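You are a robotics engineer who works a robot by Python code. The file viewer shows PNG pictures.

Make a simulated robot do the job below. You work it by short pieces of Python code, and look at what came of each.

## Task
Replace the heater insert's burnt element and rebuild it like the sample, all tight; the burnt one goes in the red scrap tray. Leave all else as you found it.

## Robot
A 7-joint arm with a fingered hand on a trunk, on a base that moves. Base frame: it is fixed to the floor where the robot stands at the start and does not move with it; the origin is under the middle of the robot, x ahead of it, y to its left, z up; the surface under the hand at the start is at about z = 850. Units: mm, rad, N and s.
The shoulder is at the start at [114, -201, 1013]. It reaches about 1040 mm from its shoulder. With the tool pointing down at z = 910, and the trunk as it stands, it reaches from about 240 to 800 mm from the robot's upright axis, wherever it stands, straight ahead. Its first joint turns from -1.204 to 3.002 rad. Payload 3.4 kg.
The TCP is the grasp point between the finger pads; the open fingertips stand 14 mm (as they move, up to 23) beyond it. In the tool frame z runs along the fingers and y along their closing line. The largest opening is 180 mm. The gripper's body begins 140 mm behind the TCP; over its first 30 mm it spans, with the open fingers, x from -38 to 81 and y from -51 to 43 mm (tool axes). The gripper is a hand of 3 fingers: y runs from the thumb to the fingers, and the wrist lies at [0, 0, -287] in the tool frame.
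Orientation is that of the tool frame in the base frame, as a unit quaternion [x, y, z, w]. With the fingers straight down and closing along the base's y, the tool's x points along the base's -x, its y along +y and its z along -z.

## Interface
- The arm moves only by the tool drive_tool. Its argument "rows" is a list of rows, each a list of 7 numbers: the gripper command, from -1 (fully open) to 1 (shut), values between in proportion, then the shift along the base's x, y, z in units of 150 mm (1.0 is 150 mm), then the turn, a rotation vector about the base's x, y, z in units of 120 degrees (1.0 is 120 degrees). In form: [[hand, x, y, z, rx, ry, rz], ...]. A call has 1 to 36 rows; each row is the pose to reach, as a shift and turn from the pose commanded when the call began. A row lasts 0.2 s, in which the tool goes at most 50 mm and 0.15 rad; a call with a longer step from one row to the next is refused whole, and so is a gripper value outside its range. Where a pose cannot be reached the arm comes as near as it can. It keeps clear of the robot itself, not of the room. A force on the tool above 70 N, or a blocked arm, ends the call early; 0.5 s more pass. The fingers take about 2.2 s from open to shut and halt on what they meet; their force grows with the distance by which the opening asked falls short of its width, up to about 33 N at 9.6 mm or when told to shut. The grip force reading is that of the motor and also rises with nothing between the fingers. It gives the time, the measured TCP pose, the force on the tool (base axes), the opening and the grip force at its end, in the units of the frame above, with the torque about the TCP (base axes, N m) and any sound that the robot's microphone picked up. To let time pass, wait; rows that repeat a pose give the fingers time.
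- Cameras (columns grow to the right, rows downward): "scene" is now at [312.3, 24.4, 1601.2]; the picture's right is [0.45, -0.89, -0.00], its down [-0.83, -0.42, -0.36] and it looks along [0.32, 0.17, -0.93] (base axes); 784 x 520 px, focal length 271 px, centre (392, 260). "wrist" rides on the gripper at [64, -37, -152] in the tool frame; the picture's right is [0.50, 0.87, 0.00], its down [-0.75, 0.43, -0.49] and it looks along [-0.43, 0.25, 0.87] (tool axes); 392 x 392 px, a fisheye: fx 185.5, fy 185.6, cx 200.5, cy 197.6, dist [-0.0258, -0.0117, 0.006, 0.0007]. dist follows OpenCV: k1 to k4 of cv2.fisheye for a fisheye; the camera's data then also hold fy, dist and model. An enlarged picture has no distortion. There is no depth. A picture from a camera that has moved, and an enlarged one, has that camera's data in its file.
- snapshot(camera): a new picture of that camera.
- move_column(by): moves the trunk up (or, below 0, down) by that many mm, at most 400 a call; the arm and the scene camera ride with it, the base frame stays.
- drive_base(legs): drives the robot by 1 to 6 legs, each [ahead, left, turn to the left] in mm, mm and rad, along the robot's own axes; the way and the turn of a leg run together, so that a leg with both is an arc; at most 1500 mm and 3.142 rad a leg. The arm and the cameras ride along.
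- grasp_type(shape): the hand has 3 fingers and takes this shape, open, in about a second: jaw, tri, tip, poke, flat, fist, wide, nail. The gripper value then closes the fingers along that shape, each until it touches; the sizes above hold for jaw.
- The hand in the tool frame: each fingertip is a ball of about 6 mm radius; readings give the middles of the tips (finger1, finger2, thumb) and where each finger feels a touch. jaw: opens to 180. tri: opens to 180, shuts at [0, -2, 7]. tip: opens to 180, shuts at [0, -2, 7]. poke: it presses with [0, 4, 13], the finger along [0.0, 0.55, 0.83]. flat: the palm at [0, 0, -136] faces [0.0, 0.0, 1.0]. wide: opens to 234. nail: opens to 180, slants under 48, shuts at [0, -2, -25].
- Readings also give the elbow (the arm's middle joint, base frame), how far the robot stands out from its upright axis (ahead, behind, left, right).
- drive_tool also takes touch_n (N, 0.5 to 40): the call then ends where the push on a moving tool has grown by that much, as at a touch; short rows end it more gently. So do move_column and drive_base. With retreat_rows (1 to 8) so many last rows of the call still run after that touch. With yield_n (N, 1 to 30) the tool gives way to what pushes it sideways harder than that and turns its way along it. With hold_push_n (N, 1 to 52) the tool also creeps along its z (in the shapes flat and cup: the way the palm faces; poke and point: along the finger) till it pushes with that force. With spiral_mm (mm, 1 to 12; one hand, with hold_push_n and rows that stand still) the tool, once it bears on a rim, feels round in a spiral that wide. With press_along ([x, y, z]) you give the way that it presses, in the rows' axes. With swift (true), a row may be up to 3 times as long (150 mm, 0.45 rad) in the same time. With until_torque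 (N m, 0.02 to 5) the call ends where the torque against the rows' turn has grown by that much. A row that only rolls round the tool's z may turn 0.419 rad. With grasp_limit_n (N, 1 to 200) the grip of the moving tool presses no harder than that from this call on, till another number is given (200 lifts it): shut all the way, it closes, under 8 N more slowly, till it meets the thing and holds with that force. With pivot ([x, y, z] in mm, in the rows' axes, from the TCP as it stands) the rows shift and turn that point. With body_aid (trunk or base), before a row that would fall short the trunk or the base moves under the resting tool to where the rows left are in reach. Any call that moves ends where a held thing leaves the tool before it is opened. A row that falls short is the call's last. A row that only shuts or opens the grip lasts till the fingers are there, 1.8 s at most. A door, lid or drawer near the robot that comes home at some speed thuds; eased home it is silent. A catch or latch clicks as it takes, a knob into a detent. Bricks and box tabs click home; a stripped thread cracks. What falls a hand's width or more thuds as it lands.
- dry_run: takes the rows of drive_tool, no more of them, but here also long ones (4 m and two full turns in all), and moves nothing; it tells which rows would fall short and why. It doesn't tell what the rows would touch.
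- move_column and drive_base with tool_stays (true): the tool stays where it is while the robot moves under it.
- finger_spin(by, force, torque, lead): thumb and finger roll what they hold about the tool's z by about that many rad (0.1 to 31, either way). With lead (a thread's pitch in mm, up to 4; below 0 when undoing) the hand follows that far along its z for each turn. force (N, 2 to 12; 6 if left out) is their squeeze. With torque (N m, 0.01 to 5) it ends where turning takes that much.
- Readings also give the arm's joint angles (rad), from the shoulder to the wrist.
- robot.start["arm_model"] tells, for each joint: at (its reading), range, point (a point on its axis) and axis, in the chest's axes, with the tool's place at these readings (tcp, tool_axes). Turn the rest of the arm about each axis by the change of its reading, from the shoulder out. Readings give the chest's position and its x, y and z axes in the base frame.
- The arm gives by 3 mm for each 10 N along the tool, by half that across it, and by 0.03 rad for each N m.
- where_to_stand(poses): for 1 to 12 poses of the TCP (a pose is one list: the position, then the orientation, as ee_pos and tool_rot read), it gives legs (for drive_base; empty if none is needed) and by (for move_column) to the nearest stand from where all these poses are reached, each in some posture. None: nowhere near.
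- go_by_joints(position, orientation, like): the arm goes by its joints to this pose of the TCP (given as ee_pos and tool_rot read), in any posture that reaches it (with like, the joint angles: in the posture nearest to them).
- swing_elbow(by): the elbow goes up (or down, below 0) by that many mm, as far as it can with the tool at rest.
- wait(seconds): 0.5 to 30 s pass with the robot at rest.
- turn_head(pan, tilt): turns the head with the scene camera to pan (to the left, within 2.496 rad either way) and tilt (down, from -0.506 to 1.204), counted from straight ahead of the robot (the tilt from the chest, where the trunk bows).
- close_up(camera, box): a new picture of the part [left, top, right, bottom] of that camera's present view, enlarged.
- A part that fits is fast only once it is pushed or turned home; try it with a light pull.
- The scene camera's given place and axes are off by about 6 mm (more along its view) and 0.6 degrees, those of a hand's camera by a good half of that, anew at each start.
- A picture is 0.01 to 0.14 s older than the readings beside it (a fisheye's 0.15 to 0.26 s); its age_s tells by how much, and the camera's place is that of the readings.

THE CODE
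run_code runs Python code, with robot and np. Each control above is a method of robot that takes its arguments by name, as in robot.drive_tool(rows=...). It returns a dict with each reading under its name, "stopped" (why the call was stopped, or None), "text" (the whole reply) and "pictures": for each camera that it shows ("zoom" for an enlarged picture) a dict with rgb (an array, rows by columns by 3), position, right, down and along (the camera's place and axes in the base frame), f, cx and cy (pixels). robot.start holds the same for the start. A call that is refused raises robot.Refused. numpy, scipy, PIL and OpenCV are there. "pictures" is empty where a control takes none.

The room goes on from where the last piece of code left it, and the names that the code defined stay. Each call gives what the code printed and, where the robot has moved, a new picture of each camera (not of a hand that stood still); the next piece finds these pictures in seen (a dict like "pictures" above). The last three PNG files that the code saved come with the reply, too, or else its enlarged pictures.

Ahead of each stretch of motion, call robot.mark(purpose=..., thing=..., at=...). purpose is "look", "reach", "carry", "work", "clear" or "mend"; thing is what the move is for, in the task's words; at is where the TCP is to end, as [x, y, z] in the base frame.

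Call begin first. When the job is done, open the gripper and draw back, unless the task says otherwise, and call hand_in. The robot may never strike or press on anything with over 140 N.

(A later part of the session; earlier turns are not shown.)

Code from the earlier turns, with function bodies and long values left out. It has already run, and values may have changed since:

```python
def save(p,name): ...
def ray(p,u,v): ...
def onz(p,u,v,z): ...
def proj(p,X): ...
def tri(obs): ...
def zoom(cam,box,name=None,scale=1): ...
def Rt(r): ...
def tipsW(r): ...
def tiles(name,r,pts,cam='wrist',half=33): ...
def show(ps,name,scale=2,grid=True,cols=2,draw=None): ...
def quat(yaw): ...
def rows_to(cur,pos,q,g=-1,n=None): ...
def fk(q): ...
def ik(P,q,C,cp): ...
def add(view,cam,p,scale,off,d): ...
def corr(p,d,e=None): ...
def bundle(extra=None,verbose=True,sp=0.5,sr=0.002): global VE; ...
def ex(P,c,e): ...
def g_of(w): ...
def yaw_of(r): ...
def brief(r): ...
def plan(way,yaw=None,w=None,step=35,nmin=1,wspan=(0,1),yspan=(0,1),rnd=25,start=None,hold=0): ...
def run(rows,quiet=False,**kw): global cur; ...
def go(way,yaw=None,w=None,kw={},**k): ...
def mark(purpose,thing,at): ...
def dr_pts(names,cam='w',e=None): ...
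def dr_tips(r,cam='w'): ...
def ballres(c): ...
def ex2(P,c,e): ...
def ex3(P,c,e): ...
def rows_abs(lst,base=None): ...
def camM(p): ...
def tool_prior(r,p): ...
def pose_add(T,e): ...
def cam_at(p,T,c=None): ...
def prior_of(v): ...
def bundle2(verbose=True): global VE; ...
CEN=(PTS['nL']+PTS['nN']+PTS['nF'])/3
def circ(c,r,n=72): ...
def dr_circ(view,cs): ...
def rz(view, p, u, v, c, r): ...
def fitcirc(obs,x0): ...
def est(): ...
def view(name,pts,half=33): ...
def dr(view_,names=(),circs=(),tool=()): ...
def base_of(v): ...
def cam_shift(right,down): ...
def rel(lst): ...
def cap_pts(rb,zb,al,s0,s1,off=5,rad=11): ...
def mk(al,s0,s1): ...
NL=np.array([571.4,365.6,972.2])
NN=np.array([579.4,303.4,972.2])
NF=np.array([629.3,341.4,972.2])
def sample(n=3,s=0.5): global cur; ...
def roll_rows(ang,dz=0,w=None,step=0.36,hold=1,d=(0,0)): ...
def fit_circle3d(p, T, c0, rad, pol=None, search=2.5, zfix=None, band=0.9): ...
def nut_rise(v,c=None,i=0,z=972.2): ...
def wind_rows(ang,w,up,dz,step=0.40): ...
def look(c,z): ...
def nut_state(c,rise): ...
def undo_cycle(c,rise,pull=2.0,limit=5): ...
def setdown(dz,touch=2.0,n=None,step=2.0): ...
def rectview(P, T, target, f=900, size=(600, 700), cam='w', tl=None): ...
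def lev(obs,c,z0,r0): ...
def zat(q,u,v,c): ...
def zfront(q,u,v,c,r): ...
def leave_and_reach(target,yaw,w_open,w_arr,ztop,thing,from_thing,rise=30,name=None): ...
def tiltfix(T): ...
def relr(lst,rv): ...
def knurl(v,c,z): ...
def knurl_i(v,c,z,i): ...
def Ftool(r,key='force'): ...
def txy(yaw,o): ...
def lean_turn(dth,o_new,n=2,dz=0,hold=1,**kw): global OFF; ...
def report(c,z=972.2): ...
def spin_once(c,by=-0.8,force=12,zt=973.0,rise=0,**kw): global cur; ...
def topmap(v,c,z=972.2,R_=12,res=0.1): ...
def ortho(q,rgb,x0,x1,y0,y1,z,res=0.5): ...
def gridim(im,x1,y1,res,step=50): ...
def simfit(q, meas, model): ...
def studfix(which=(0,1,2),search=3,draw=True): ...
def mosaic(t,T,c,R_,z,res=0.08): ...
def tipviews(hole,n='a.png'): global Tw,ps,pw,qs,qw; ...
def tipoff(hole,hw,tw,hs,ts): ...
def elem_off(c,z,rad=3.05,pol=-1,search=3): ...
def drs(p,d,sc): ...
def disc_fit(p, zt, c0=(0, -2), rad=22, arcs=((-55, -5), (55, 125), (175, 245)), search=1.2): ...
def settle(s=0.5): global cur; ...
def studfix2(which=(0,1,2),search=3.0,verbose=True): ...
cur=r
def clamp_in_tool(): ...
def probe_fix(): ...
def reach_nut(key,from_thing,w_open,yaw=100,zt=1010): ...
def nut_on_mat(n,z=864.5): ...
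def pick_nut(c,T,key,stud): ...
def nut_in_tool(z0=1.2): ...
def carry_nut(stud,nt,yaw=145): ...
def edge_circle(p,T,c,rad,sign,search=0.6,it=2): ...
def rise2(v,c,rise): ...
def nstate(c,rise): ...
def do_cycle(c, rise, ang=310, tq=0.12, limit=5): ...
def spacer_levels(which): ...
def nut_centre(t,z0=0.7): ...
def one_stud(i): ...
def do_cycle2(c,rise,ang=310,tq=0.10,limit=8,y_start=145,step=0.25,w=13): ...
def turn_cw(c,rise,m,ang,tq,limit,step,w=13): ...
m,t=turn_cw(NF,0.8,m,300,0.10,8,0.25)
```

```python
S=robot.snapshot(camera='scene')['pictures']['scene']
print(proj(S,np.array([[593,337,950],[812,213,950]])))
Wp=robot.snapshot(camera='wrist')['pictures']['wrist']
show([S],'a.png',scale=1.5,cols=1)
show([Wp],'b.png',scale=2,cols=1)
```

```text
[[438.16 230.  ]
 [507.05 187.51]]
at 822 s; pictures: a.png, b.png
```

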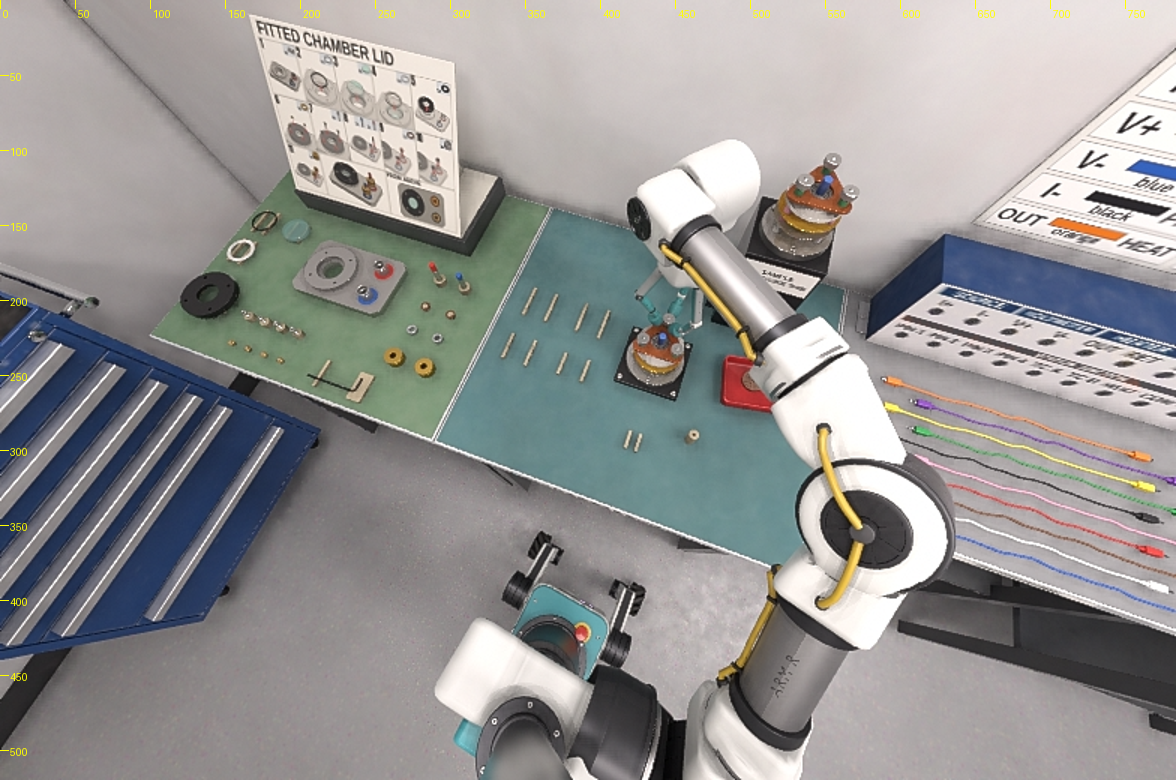

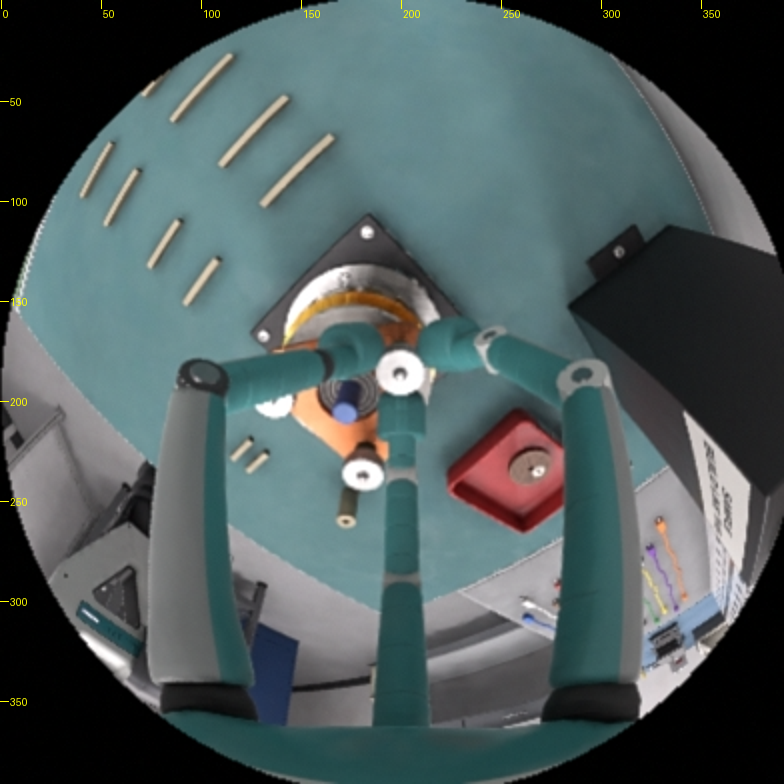

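```python
a=zoom('scene',[405,200,470,265]); b=zoom('scene',[505,100,580,175])
c=zoom('wrist',[120,130,240,250])
print(a['rgb'].shape,b['rgb'].shape,c['rgb'].shape)
show([a,b],'a.png',scale=1.3,grid=False)
show([c],'b.png',scale=2,grid=False,cols=1)
```

```text
(520, 784, 3) (520, 784, 3) (392, 392, 3)
at 822 s; pictures: b.png
```

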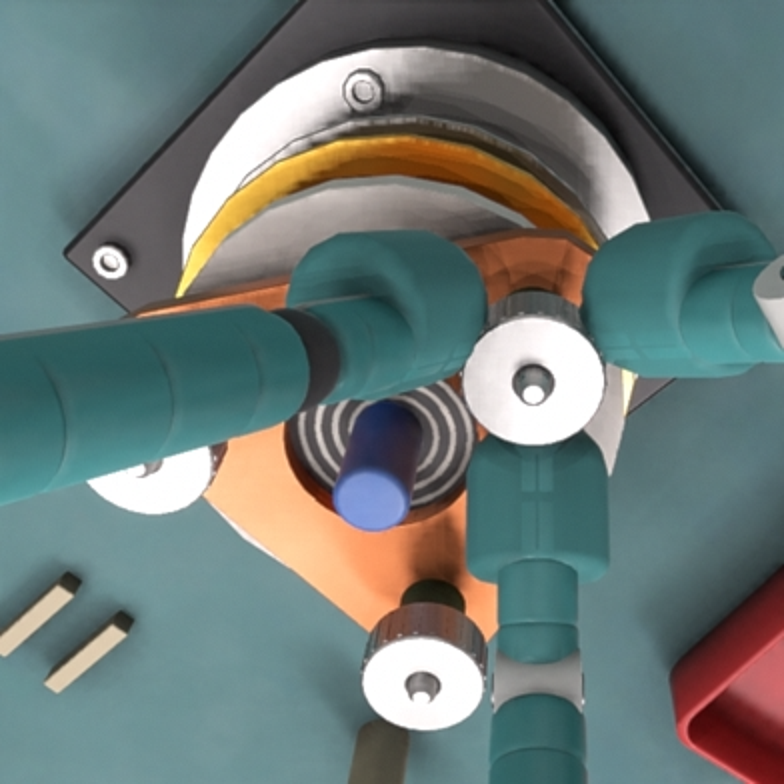

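View a.png

```text
The path a.png is not an absolute path, it should start with `/`. Maybe you meant /a.png?
```

```python
show([a],'a.png',scale=1.3,grid=False,cols=1); show([b],'c.png',scale=1.3,grid=False,cols=1)
import os; print(os.getcwd())
```

```text
/workdir/runs/start0
at 822 s; pictures: a.png, c.png
```

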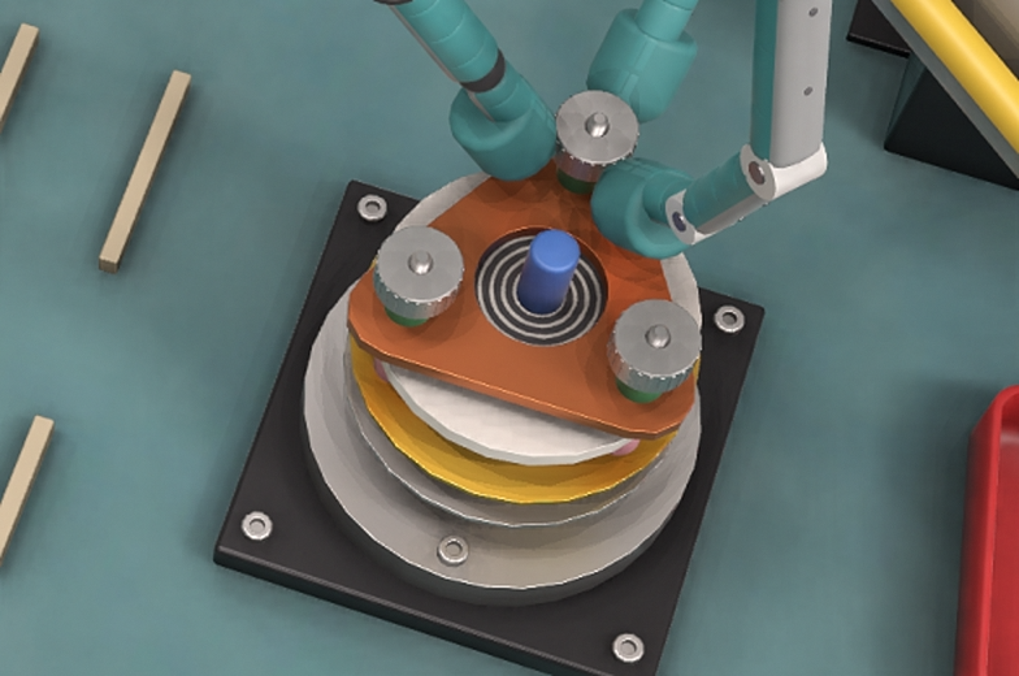

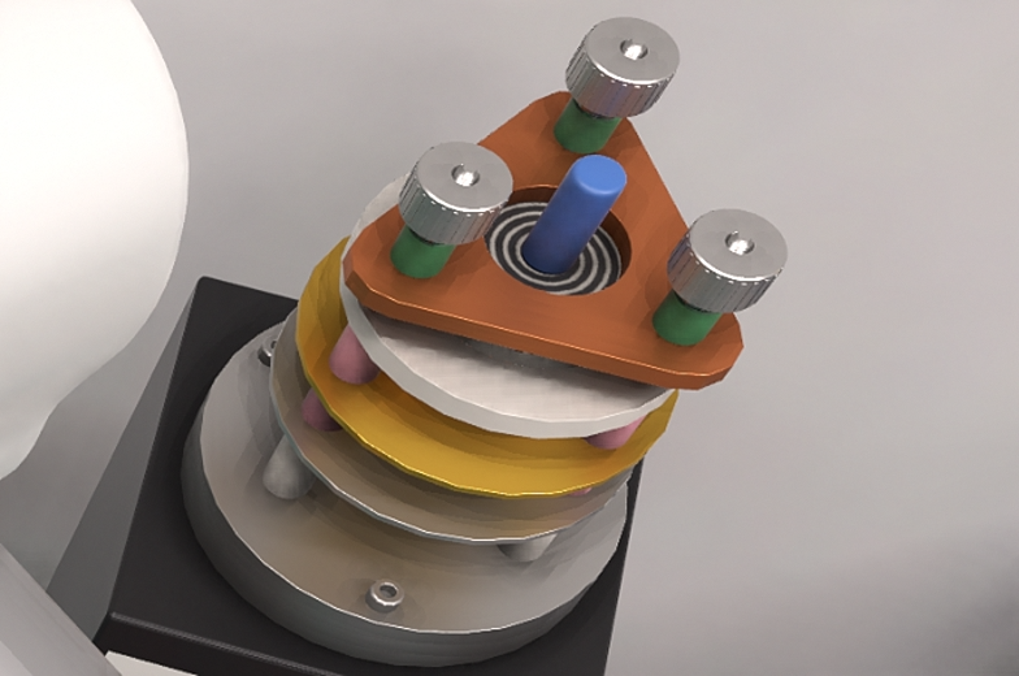

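```python
def hop(c,yaw_deg,thing,from_thing,zend=991,w=34,ztop=1001):
    b=est(); p=np.array(b['ee_pos']); y0=yaw_of(cur); ang=np.radians(yaw_deg)-y0
    mark('clear',from_thing,[*p[:2],ztop-6])
    run(rel([(29,(0,0,0))]),quiet=True)
    mark('reach',thing,[*c[:2],973.5])
    D=np.array(c[:2])-p[:2]; n=max(8,int(np.ceil(abs(ang)/0.39*1.25))); rows=[]
    up=ztop-p[2]
    for f in (0.2,0.55,0.85): rows.append([g_of(29),0,0,up*f/150,0,0,0])
    for i in range(1,n+1):
        t=i/n; s=0.5*t+0.5*(3*t*t-2*t**3); s2=3*t*t-2*t**3
        z=up if t<0.8 else up+(zend-ztop)*0.5*((t-0.8)/0.2)**2
        rows.append([g_of(29+(w-29)*t),*(D*s2/150),z/150,0,0,ang*s/(2*np.pi/3)])
    rows.append([g_of(w),*(D/150),(zend-p[2])/150,0,0,ang/(2*np.pi/3)]); rows+= [rows[-1]]*2
    rows=[[float(x) for x in r_] for r_ in rows]
    run(rows)
hop(NN,97.5,'nut N','nut F')
m,t=nstate(NN,0.7); print(m)
f=studfix2()
show(t+f['t'],'a.png',scale=1,grid=False)
```

```text
Traceback (most recent call last):
  File "code209", line 16, in <module>
    hop(NN,97.5,'nut N','nut F')
    ~~~^^^^^^^^^^^^^^^^^^^^^^^^^
  File "code209", line 15, in hop
    run(rows)
    ~~~^^^^^^
  File "code15", line 40, in run
    r=robot.drive_tool(rows=rows,**kw); cur=r; STATE['g']=rows[-1][0]; LOG.append(r)
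Refused: row 4 steps farther than a row can; nothing moved
at 824 s; pictures: scene, wrist
```

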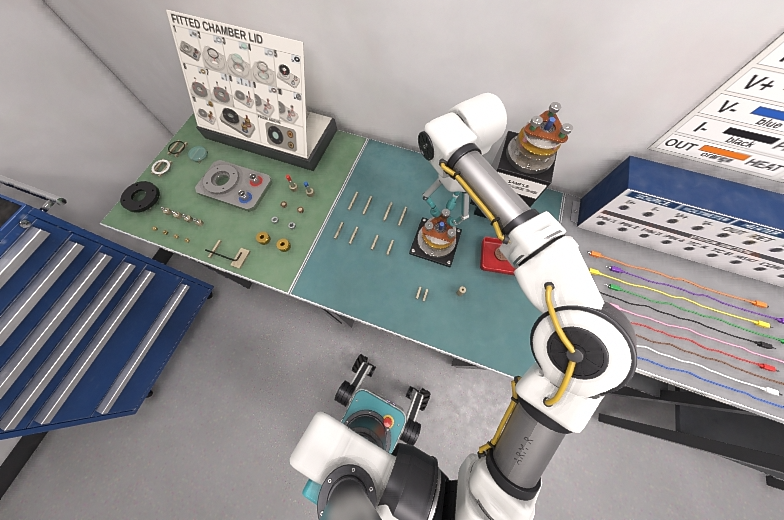

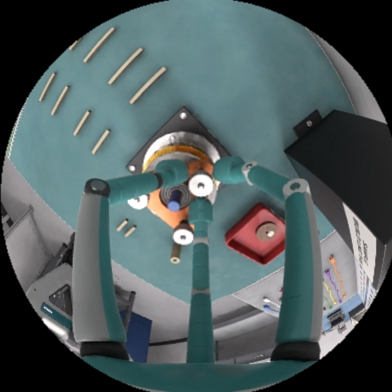

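```python
def hop(c,yaw_deg,thing,from_thing,zend=991,w=34,ztop=1001,opened=False):
    b=est(); p=np.array(b['ee_pos']); y0=yaw_of(cur); ang=np.radians(yaw_deg)-y0
    if not opened:
        mark('clear',from_thing,[*p[:2],ztop-6])
        run(rel([(29,(0,0,0))]),quiet=True)
    mark('reach',thing,[*c[:2],973.5])
    D=np.array(c[:2])-p[:2]; n=int(min(31,max(10,np.ceil(abs(ang)/0.145*1.25)))); rows=[]
    k=min(0.5,max(0,(0.146*n/abs(ang)-1)*2)) if abs(ang)>1e-3 else .5
    up=ztop-p[2]
    for f in (0.2,0.55): rows.append([g_of(29),0,0,up*f/150,0,0,0])
    for i in range(1,n+1):
        t=i/n; s=(1-k)*t+k*(3*t*t-2*t**3); s2=3*t*t-2*t**3
        z=up*0.88 if i==1 else up if t<0.8 else up+(zend-ztop)*((t-0.8)/0.2)**2
        rows.append([g_of(29+(w-29)*t),*(D*s2/150),z/150,0,0,ang*s/(2*np.pi/3)])
    rows+= [rows[-1]]*3
    rows=[[float(x) for x in r_] for r_ in rows]
    run(rows)
hop(NN,-22.5,'nut N','nut F',opened=True)
m,t=nstate(NN,0.7); print(m)
f=studfix2()
show(t+f['t'],'a.png',scale=1,grid=False)
```

```text
t 828.7 pos [580.0, 303.3, 990.1] yaw -22.4 tilt [-2.   0.4] F [-0.6, 0.1, -1.6] T [0.03, 0.0, 0.01] w 32.6 gf 0.0 stop None
    mean force: [0.04, -0.08, 0.23]
    fingertips: [[20.1, 11.2, 8.6], [-20.0, 11.6, 7.4], [0.2, -23.1, 8.1]]
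    joints allow a turn about the tool's z of: [3.316, -3.142]
{'rise': 0.49, 'side': -0.1, 'r': (10.86, 1.49), 'e': (0.11, 0.01), 'off': array([-0.47, -0.67]), 'z': 990.7, 'v': 'w323'}
  tool at [580.23 304.04 990.04] rel CEN [-13.12 -32.7 ] dyaw -0.10 score 49 prior [579.9 304.3 990.7]
at 829 s; pictures: scene, wrist, a.png
```

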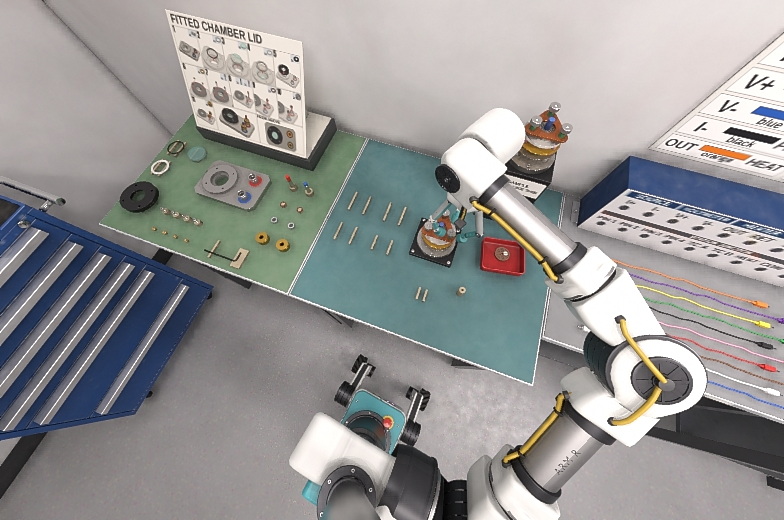

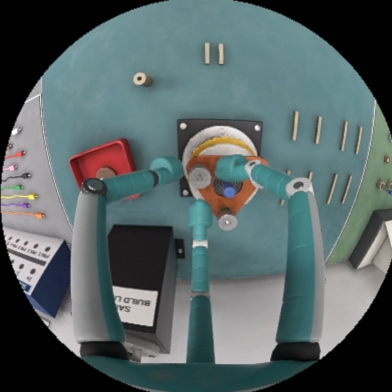

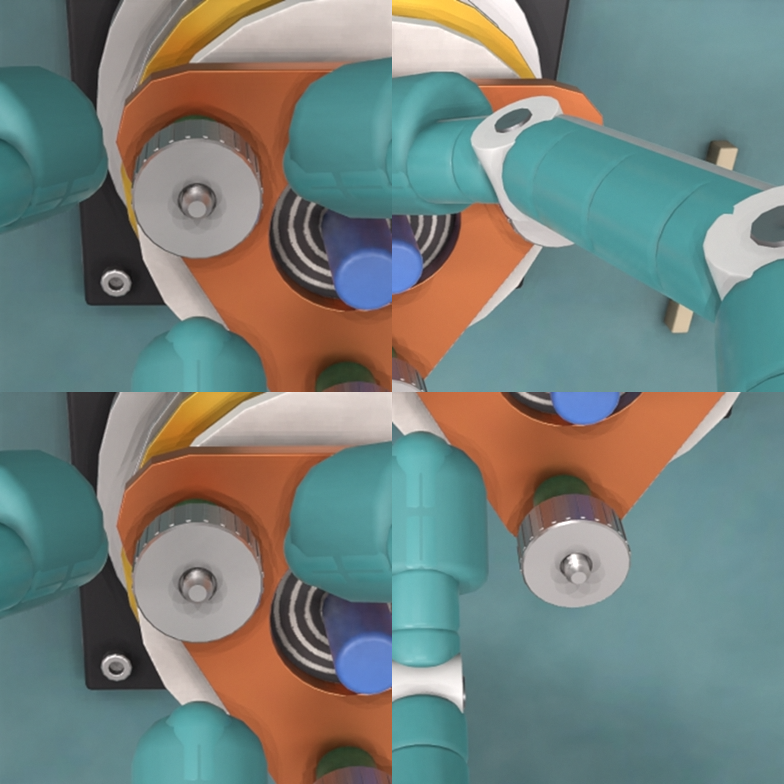

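```python
d=np.array([-0.6,-0.6,973.6-990.5])
run(rel([(34,d*f_) for f_ in (0.3,0.65,0.9)]+[(30,d),(28,d),(28,d)]),quiet=True)
m,t0=nstate(NN,0.7); print(m,cur['force'])
assert np.linalg.norm(m['off'])<2 and abs(cur['force'][2])<4
mark('work','nut N',[*NN[:2],973.3])
m,t=turn_cw(NN,0.7,m,140,0.10,9,0.15)
show(t0+t,'a.png',scale=1,grid=False)
```

```text
{'rise': 0.58, 'side': -0.0, 'r': (10.89, 1.5), 'e': (0.1, 0.01), 'off': array([1.2 , 0.45]), 'z': 975.2, 'v': 'w325'} [0.1, -0.4, -0.6]
  end: {'rise': 0.55, 'side': 0.04, 'r': (10.7, 1.5), 'e': (0.02, 0.01), 'off': array([-1.32, -0.46]), 'z': 973.4, 'v': 'w326'} yaw -162 F [1.5, 2.5, 0.2] Tz 0.04 gf 9.0 w 19.4 [[11.8, 5.9, 5.9], [-13.4, 6.6, 7.4], [-0.6, -14.6, 6.1]] None []
at 837 s; pictures: scene, wrist, a.png
```

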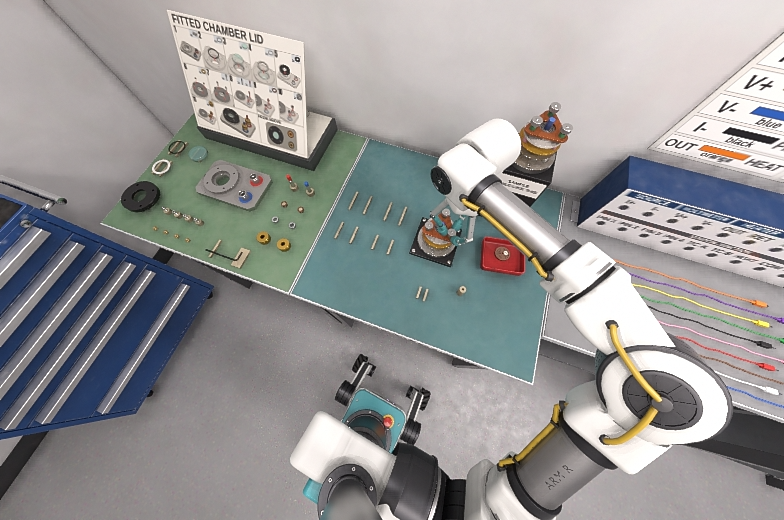

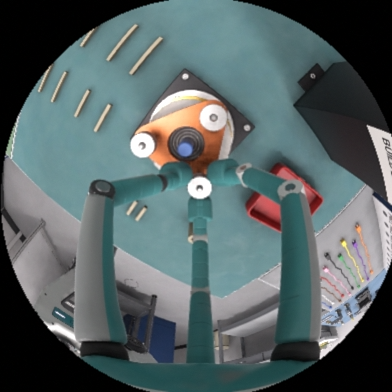

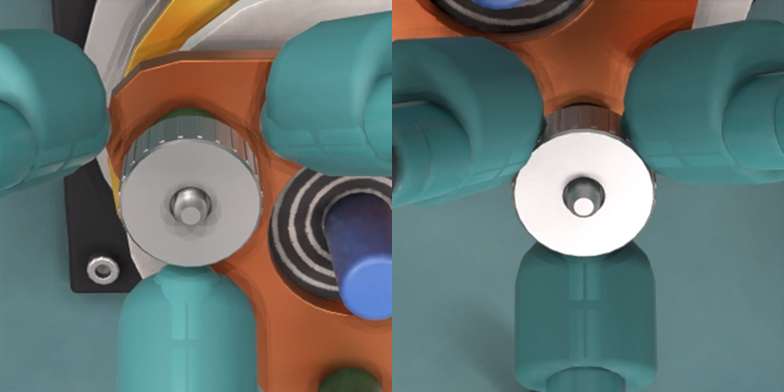

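```python
print(cur['text'])
ts=[]
for nm,c_ in (('L',NL),('N',NN),('F',NF)):
    m_,t_=nstate(c_,0.5); print(nm,m_); ts+=t_
v,t_=look(CEN,950); ts+=t_
show(ts,'a.png',scale=1.2,grid=False)
a=zoom('scene',[415,210,460,255],'b.png',scale=1.3)
```

```text
t: 836.8
ee_pos: [580.8, 304.4, 972.6]
tool_rot: [0.988, 0.154, 0.0, -0.002]
force: [1.5, 2.5, 0.2]
mean force: [0.6, 2.51, -0.12]
wrist_torque: [0.02, 0.06, 0.04]
width: 19.4
gripper_force: 9.0
shape: tip
fingertips: [[11.8, 5.9, 5.9], [-13.4, 6.6, 7.4], [-0.6, -14.6, 6.1]]
touch: [[8.1, 4.8, 6.8], [-10.2, 5.3, 6.7], [-1.2, -10.3, 5.9]]
joint angles: [2.613, 0.18, -1.953, 1.47, 2.316, -1.473, 2.37]
elbow: [335.9, 27.3, 1276.2]
joints allow a turn about the tool's z of: [0.873, -5.585]
trunk travel left (down, up): [-136.0, 407.0]
robot x, y, heading: [-65.7, 269.8, -0.001]
stands out: [717.0, 269.0, 261.0, 320.0]
chest position: [30.2, 266.4, 1031.0]
chest axes: [[0.9537, 0.0018, -0.3008], [-0.0014, 1.0, 0.0014], [0.3008, -0.0009, 0.9537]]
head pan, tilt: [0.471, 1.201]
L {'rise': 0.46, 'side': 0.0, 'r': (10.68, 1.51), 'e': (0.01, 0.01), 'off': array([-9.33, 62.06]), 'z': 973.4, 'v': 'w327'}
N {'rise': 0.57, 'side': 0.04, 'r': (10.72, 1.52), 'e': (0.03, 0.01), 'off': array([-1.32, -0.46]), 'z': 973.4, 'v': 'w328'}
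F {'rise': 0.4, 'side': 0.04, 'r': (10.68, 1.5), 'e': (0.02, 0.01), 'off': array([48.78, 37.82]), 'z': 973.4, 'v': 'w329'}
at 837 s; pictures: a.png, b.png
```

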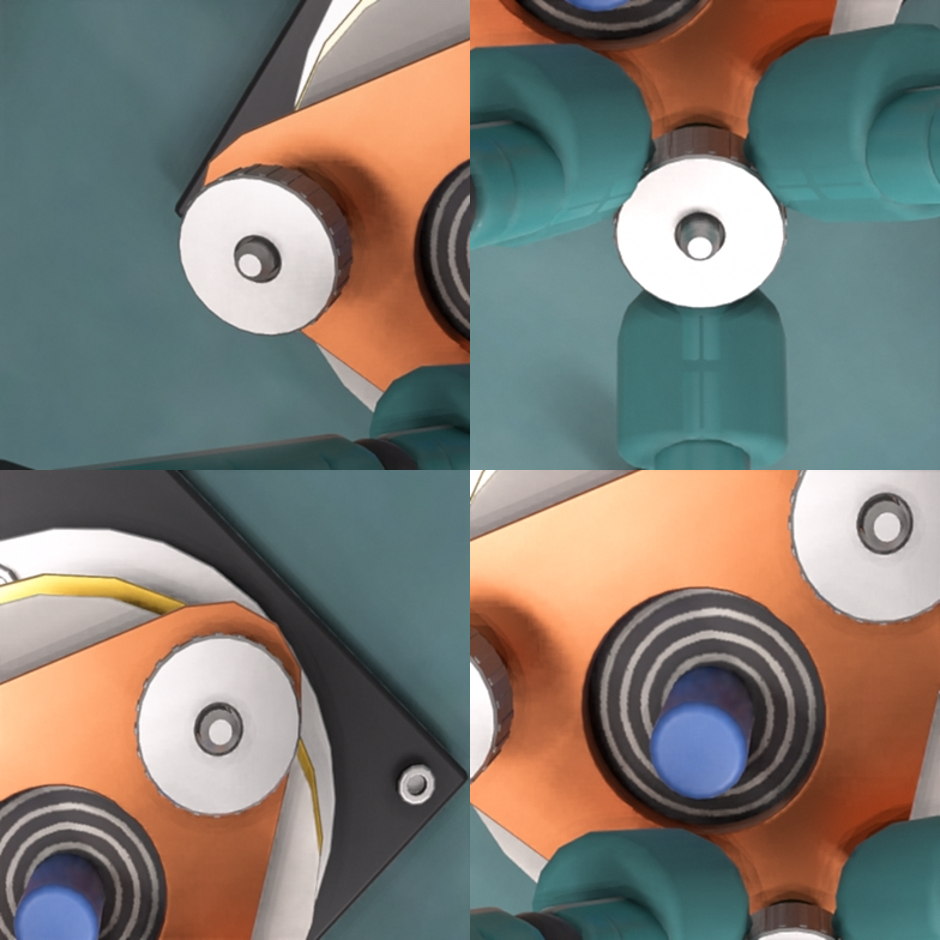

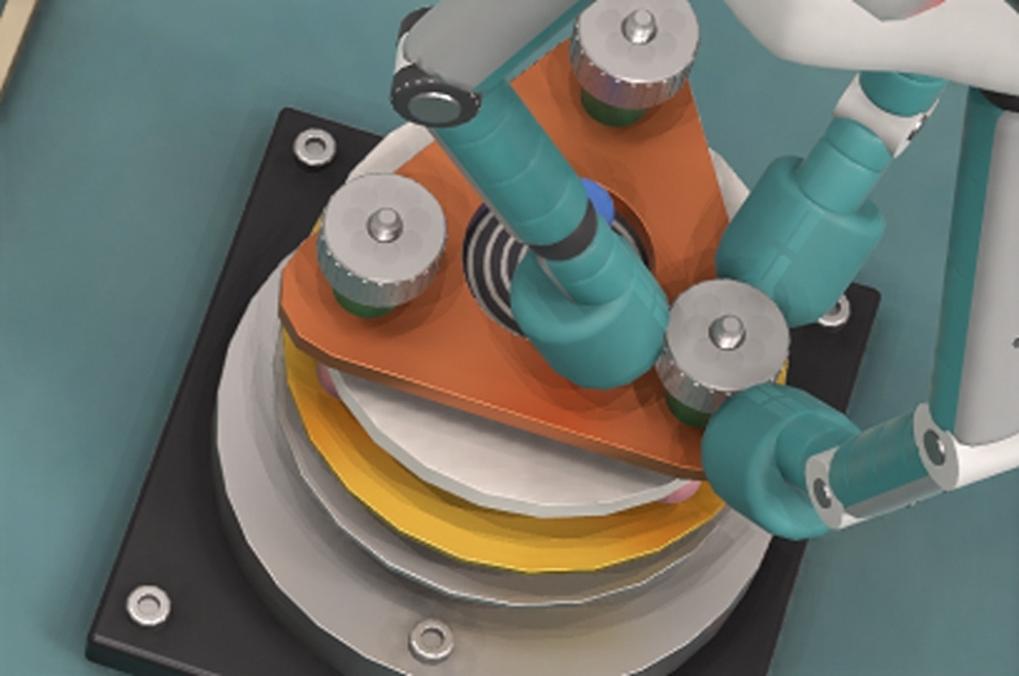

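```python
hop(NL,-22.5,'nut L','nut N')
m,t=nstate(NL,0.5); print(m)
assert np.linalg.norm(m['off'])<3.5
d=np.array([*(m['off']*0.5),973.0-m['z']])
run(rel([(34,d*f_) for f_ in (0.3,0.65,0.9)]+[(30,d),(28,d),(28,d),(28,d)]),quiet=True)
m,t0=nstate(NL,0.5); print(m,cur['force'])
show(t+t0,'a.png',scale=1,grid=False)
```

```text
t 843.7 pos [571.0, 364.8, 990.3] yaw -22.6 tilt [-3.1  4.7] F [-0.3, -0.2, 0.0] T [0.03, 0.0, 0.01] w 35.6 gf 0.1 stop None
    mean force: [-0.16, 0.14, -0.11]
    fingertips: [[20.1, 12.3, 7.4], [-19.9, 12.4, 7.4], [0.1, -22.7, 7.6]]
    joints allow a turn about the tool's z of: [3.316, -3.142]
{'rise': -0.01, 'side': -0.09, 'r': (10.75, 1.48), 'e': (0.1, 0.01), 'off': array([0.03, 0.23]), 'z': 990.5, 'v': 'w331'}
{'rise': 0.08, 'side': -0.01, 'r': (10.82, 1.53), 'e': (0.17, 0.03), 'off': array([0.32, 0.97]), 'z': 974.0, 'v': 'w332'} [0.2, 0.2, -0.8]
at 846 s; pictures: scene, wrist, a.png
```

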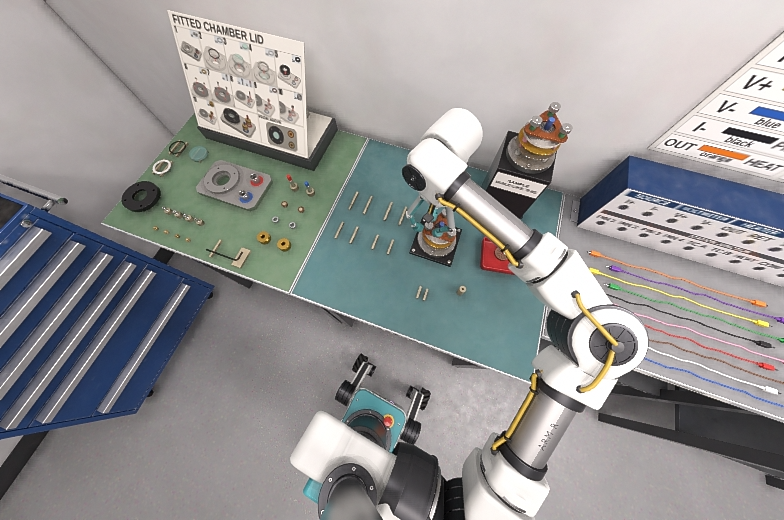

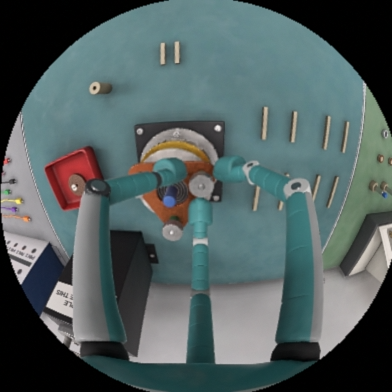

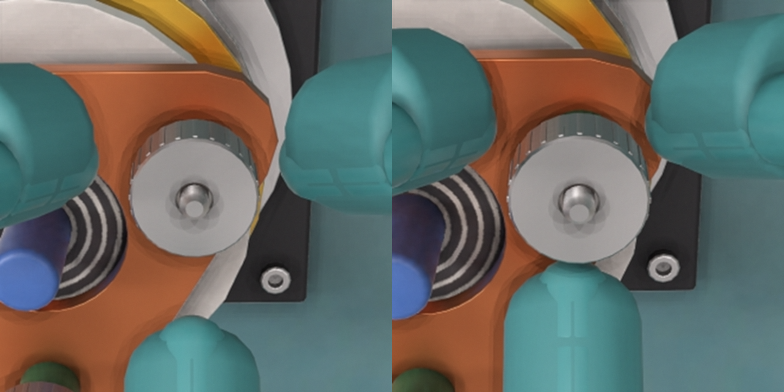

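```python
mark('work','nut L',[*NL[:2],973.0])
m,t=turn_cw(NL,0.5,m,125,0.12,11,0.12,w=11)
print(cur['text'])
show(t,'a.png',scale=1.5,grid=False,cols=1)
```

```text
end: {'rise': 0.27, 'side': 0.02, 'r': (10.69, 1.51), 'e': (0.02, 0.01), 'off': array([-0.19,  0.15]), 'z': 973.9, 'v': 'w333'} yaw -148 F [-0.1, 0.1, 0.1] Tz 0.05 gf 11.2 w 18.2 [[11.0, 9.3, 7.7], [-12.2, 6.7, 5.4], [-0.2, -14.4, 6.6]] None []
t: 851.4
ee_pos: [570.2, 365.4, 973.4]
tool_rot: [0.961, 0.278, 0.0, -0.003]
force: [-0.1, 0.1, 0.1]
mean force: [0.98, 1.51, -0.19]
wrist_torque: [0.03, -0.04, 0.05]
width: 18.2
gripper_force: 11.2
shape: tip
fingertips: [[11.0, 9.3, 7.7], [-12.2, 6.7, 5.4], [-0.2, -14.4, 6.6]]
touch: [[9.0, 6.3, 7.6], [-8.7, 5.3, 5.7], [0.6, -10.0, 7.1]]
joint angles: [2.562, 0.073, -1.862, 1.382, 2.288, -1.51, 2.19]
elbow: [349.1, 69.8, 1262.9]
joints allow a turn about the tool's z of: [1.047, -5.411]
trunk travel left (down, up): [-136.0, 407.0]
robot x, y, heading: [-65.7, 269.8, -0.001]
stands out: [704.0, 269.0, 261.0, 274.0]
chest position: [30.8, 267.3, 1029.5]
chest axes: [[0.9531, 0.0016, -0.3027], [-0.0014, 1.0, 0.0011], [0.3027, -0.0006, 0.9531]]
head pan, tilt: [0.471, 1.201]
at 851 s; pictures: scene, wrist, a.png
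```

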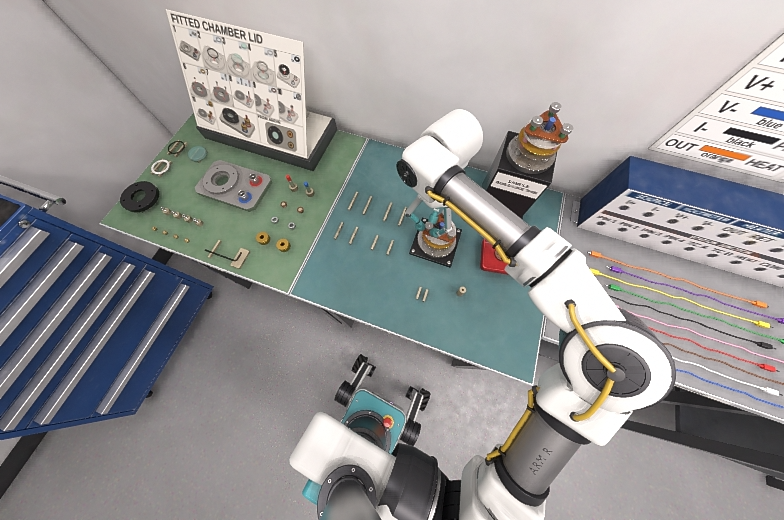

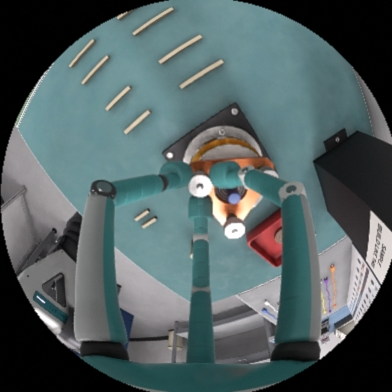

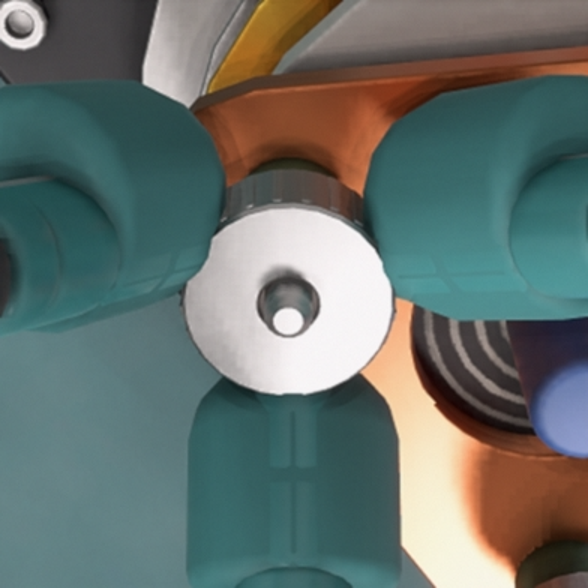

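```python
ts=[]
for nm,c_ in (('L',NL),('N',NN),('F',NF)):
    m_,t_=nstate(c_,0.5); print(nm,m_); ts+=t_
v,t_=look(CEN,950); ts+=t_
show(ts,'a.png',scale=1.2,grid=False)
a=zoom('scene',[415,210,460,255],'b.png',scale=1.3)
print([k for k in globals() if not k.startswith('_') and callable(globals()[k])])
```

```text
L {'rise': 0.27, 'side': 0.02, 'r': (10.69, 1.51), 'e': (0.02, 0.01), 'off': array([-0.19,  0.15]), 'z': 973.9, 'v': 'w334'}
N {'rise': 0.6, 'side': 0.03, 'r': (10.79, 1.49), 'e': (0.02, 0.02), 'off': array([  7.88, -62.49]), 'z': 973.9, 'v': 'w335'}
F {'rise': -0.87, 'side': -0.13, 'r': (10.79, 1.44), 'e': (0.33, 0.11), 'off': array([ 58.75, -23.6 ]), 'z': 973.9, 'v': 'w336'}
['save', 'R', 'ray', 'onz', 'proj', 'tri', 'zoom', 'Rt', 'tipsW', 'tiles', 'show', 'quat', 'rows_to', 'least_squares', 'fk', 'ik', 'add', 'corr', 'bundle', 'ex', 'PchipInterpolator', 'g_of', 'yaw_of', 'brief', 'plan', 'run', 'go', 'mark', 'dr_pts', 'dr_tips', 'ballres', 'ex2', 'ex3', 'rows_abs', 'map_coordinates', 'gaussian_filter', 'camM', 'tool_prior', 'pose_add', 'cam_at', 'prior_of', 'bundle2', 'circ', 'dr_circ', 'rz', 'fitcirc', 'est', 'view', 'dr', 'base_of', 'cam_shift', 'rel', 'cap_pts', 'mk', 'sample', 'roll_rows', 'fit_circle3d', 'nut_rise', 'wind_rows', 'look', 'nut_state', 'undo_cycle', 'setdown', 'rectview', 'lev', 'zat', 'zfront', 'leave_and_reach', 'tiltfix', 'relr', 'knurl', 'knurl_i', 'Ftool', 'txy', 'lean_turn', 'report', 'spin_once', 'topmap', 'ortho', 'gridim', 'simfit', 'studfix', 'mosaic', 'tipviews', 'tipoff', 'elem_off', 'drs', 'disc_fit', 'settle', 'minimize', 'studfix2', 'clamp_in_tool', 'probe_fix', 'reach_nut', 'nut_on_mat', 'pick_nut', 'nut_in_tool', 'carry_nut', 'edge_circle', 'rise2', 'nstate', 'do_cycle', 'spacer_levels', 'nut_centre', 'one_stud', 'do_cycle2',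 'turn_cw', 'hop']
at 851 s; pictures: a.png, b.png
```

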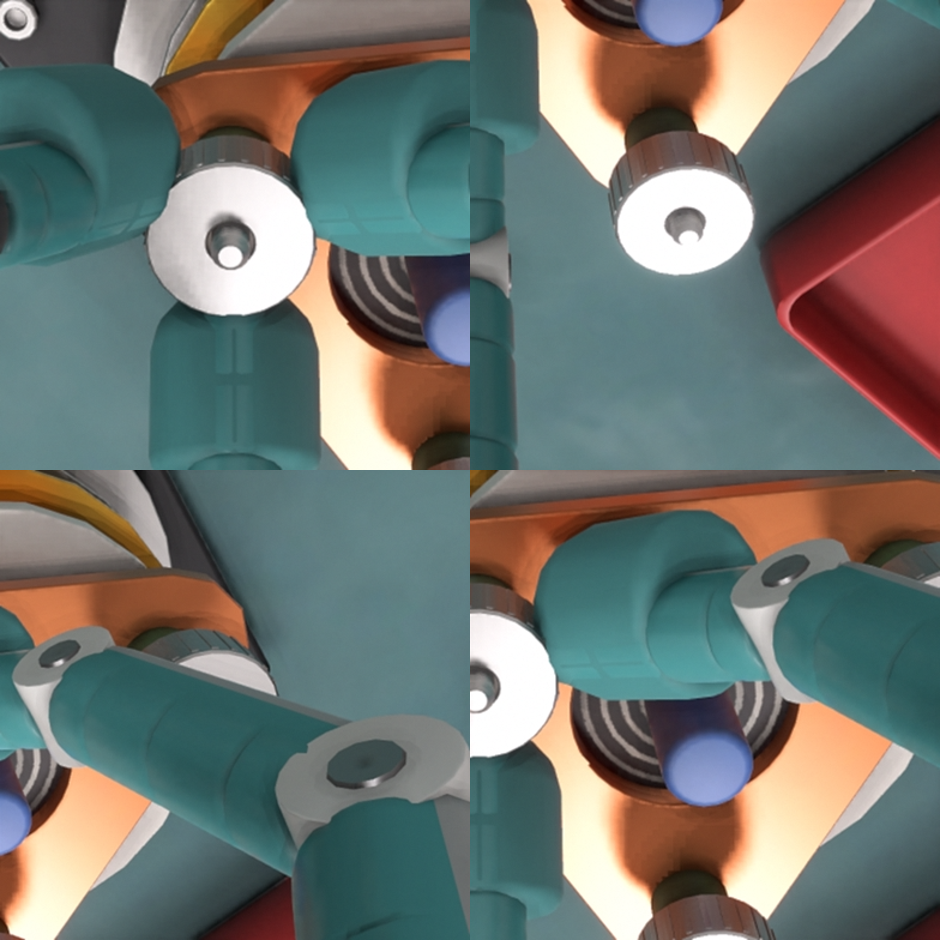

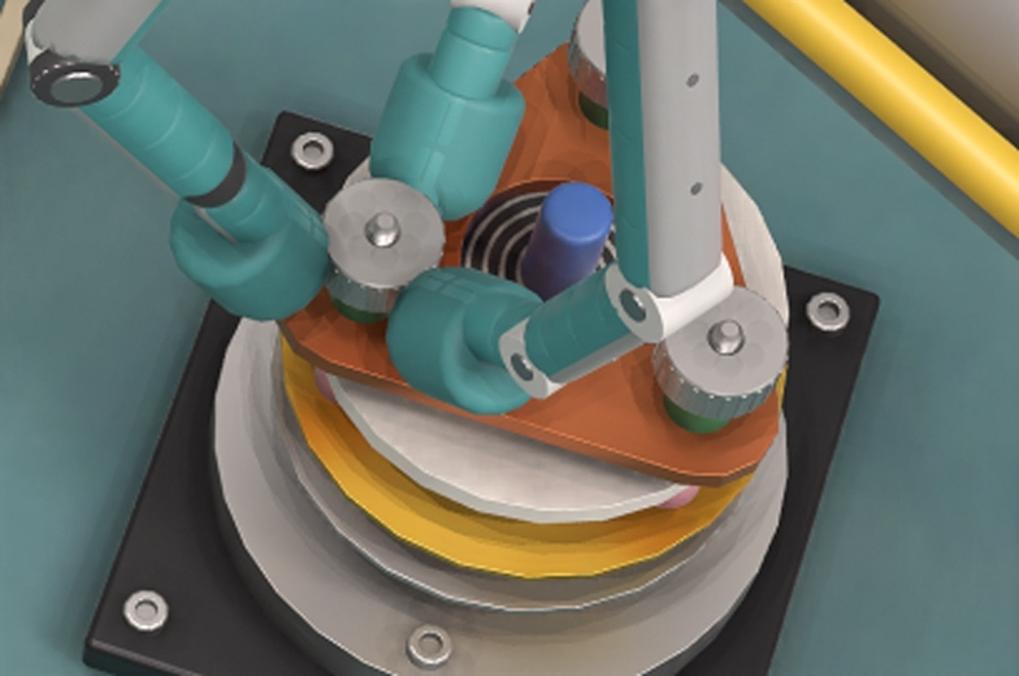

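```python
t0=report(NL,972.5)
run(roll_rows(np.radians(-40),-0.09,w=11,hold=3,step=0.08),grasp_limit_n=12,until_torque=0.12)
t1=report(NL,972.5)
m,t=nstate(NL,0.3); print(m)
show(t0+t1,'a.png',scale=1,grid=False)
```

```text
yaw -147.7 z 973.4 Tz 0.05 Ft [-0.  -0.1 -0.1] gf 11.2 w 18.2 knurl 8.4 9.2 [[11.0, 9.3, 7.7], [-12.2, 6.7, 5.4], [-0.2, -14.4, 6.6]] [] None
t 854.3 pos [570.3, 364.1, 973.0] yaw 172.1 tilt [2.3 3.9] F [-2.5, -1.1, 0.6] T [0.03, -0.01, 0.09] w 19.0 gf 12.1 stop None
    mean force: [-1.52, -0.74, 0.03]
    fingertips: [[12.0, 6.9, 6.9], [-11.2, 7.5, 6.5], [0.3, -14.4, 7.2]]
    touch: [[9.9, 4.2, 6.9], [-8.9, 3.7, 5.9], [0.2, -11.3, 7.0]]
    joints allow a turn about the tool's z of: [0.349, -6.109]
yaw 172.1 z 973.0 Tz 0.09 Ft [-2.3  1.4 -0.6] gf 12.1 w 19.0 knurl 3.6 13.6 [[12.0, 6.9, 6.9], [-11.2, 7.5, 6.5], [0.3, -14.4, 7.2]] [] None
{'rise': 0.19, 'side': 0.02, 'r': (10.67, 1.49), 'e': (0.03, 0.01), 'off': array([0.73, 1.37]), 'z': 973.0, 'v': 'w340'}
at 854 s; pictures: scene, wrist, a.png
```

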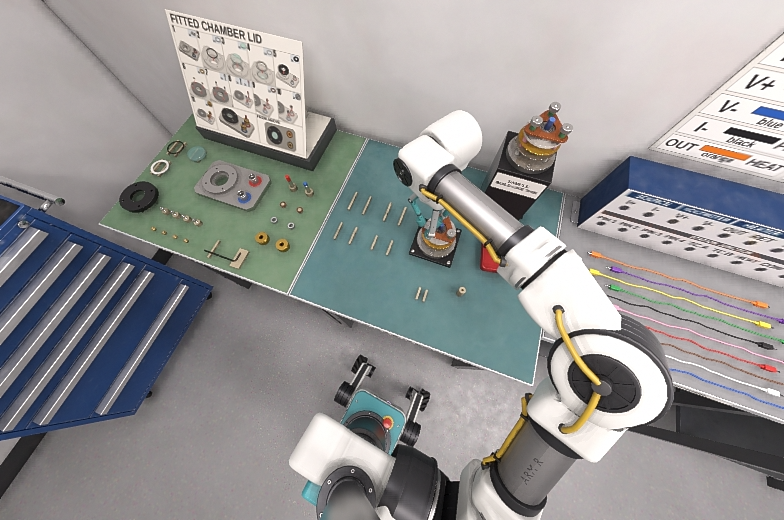

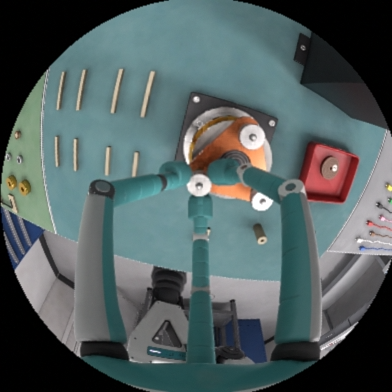

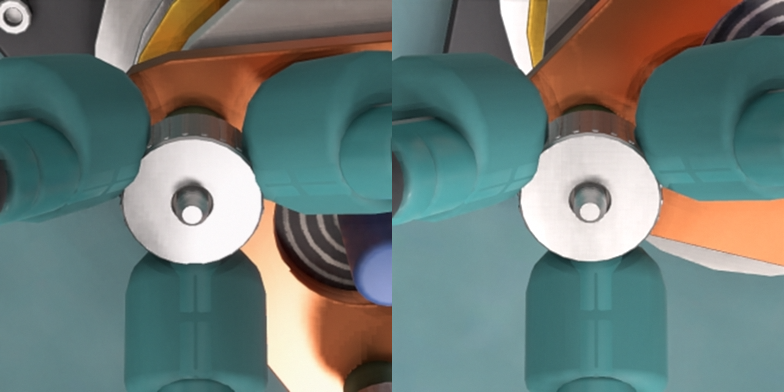

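```python
_yaw_of=yaw_of
def yaw_u(r):
    y=_yaw_of(r); return y-2*np.pi if (y>np.radians(150) and r["joints allow a turn about the tool's z of"][0]<1.5) else y
def hop(c,yaw_deg,thing,from_thing,zend=991,w=34,ztop=1001,opened=False):
    b=est(); p=np.array(b['ee_pos']); y0=yaw_u(cur); ang=np.radians(yaw_deg)-y0
    if not opened:
        mark('clear',from_thing,[*p[:2],ztop-6])
        run(rel([(29,(0,0,0))]),quiet=True)
    mark('reach',thing,[*c[:2],973.5])
    D=np.array(c[:2])-p[:2]; n=int(min(31,max(10,np.ceil(abs(ang)/0.145*1.25)))); rows=[]
    k=min(0.5,max(0,(0.146*n/abs(ang)-1)*2)) if abs(ang)>1e-3 else .5
    up=ztop-p[2]
    for f in (0.2,0.55): rows.append([g_of(29),0,0,up*f/150,0,0,0])
    for i in range(1,n+1):
        t=i/n; s=(1-k)*t+k*(3*t*t-2*t**3); s2=3*t*t-2*t**3
        z=up*0.88 if i==1 else up if t<0.8 else up+(zend-ztop)*((t-0.8)/0.2)**2
        rows.append([g_of(29+(w-29)*t),*(D*s2/150),z/150,0,0,ang*s/(2*np.pi/3)])
    rows+= [rows[-1]]*3
    rows=[[float(x) for x in r_] for r_ in rows]
    run(rows)
def down_on(c,zt=972.6):
    m,t=nstate(c,0.4); print(m)
    assert np.linalg.norm(m['off'])<3.5
    d=np.array([*(m['off']*0.6),zt-m['z']])
    run(rel([(34,d*f_) for f_ in (0.3,0.65,0.9)]+[(30,d),(28,d),(28,d),(28,d)]),quiet=True)
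    m,t0=nstate(c,0.4); print(m,cur['force'])
    return m,t+t0
print(np.degrees(yaw_u(cur)))
hop(NF,-22.5,'nut F','nut L')
m,t=down_on(NF)
show(t,'a.png',scale=1,grid=False)
```

```text
-187.91027846207507
t 861.9 pos [630.9, 342.1, 991.6] yaw -22.6 tilt [-5.1  5.1] F [0.1, 0.3, 0.1] T [0.01, -0.02, 0.0] w 34.2 gf 0.1 stop None
    mean force: [0.01, -0.11, 0.07]
    fingertips: [[19.3, 11.0, 7.4], [-19.2, 12.3, 7.1], [0.5, -23.0, 7.0]]
    joints allow a turn about the tool's z of: [3.491, -2.967]
{'rise': -0.41, 'side': -0.01, 'r': (10.81, 1.49), 'e': (0.07, 0.01), 'off': array([-0.52, -1.62]), 'z': 991.5, 'v': 'w341'}
{'rise': -0.09, 'side': 0.03, 'r': (10.74, 1.49), 'e': (0.12, 0.02), 'off': array([ 0.1 , -1.32]), 'z': 973.0, 'v': 'w342'} [-0.4, -0.3, -0.6]
at 864 s; pictures: scene, wrist, a.png
```

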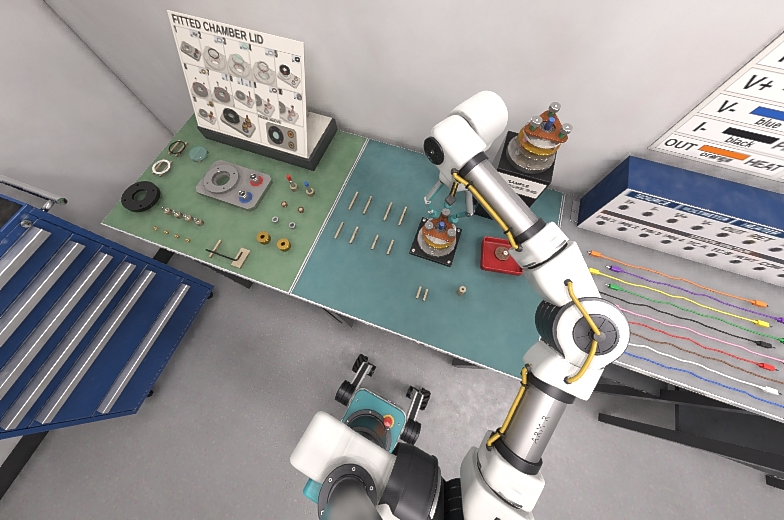

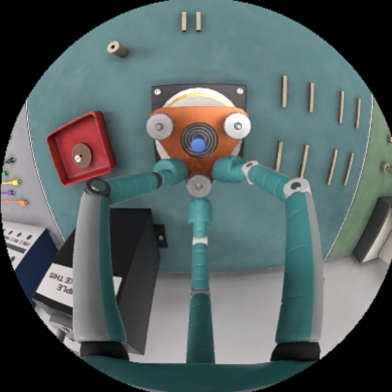

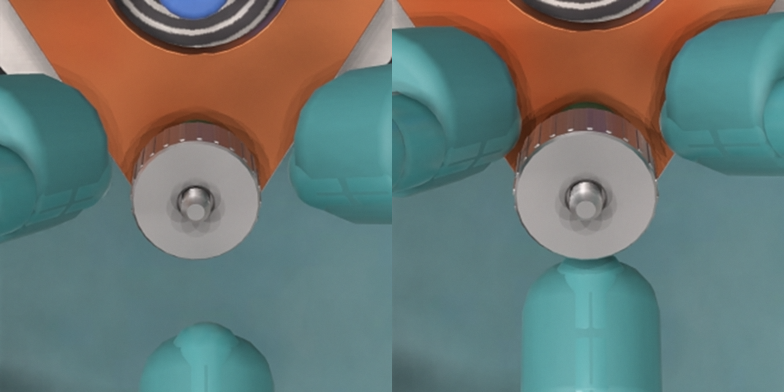

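```python
mark('work','nut F',[*NF[:2],972.8])
t0=report(NF,972.5)
m,t=turn_cw(NF,0.3,m,110,0.15,12,0.10,w=11)
t1=report(NF,972.5)
show(t0+t1,'a.png',scale=1,grid=False)
```

```text
yaw -22.6 z 972.9 Tz 0.02 Ft [ 0.3 -0.4  0.6] gf 0.0 w 27.1 knurl 3.9 19.6 [[18.0, 9.9, 6.5], [-17.9, 9.7, 7.4], [-0.9, -20.2, 6.8]] [] None
  end: {'rise': 0.02, 'side': 0.03, 'r': (10.62, 1.49), 'e': (0.04, 0.01), 'off': array([0.23, 0.4 ]), 'z': 971.5, 'v': 'w344'} yaw -132 F [-5.7, -1.3, 0.5] Tz 0.1 gf 12.2 w 18.9 [[13.2, 6.7, 6.8], [-12.0, 7.4, 6.7], [-0.3, -13.9, 5.9]] None []
yaw -132.2 z 970.6 Tz 0.1 Ft [-4.8 -3.4 -0.5] gf 12.2 w 18.9 knurl 9.6 14.2 [[13.2, 6.7, 6.8], [-12.0, 7.4, 6.7], [-0.3, -13.9, 5.9]] [] None
at 870 s; pictures: scene, wrist, a.png
```

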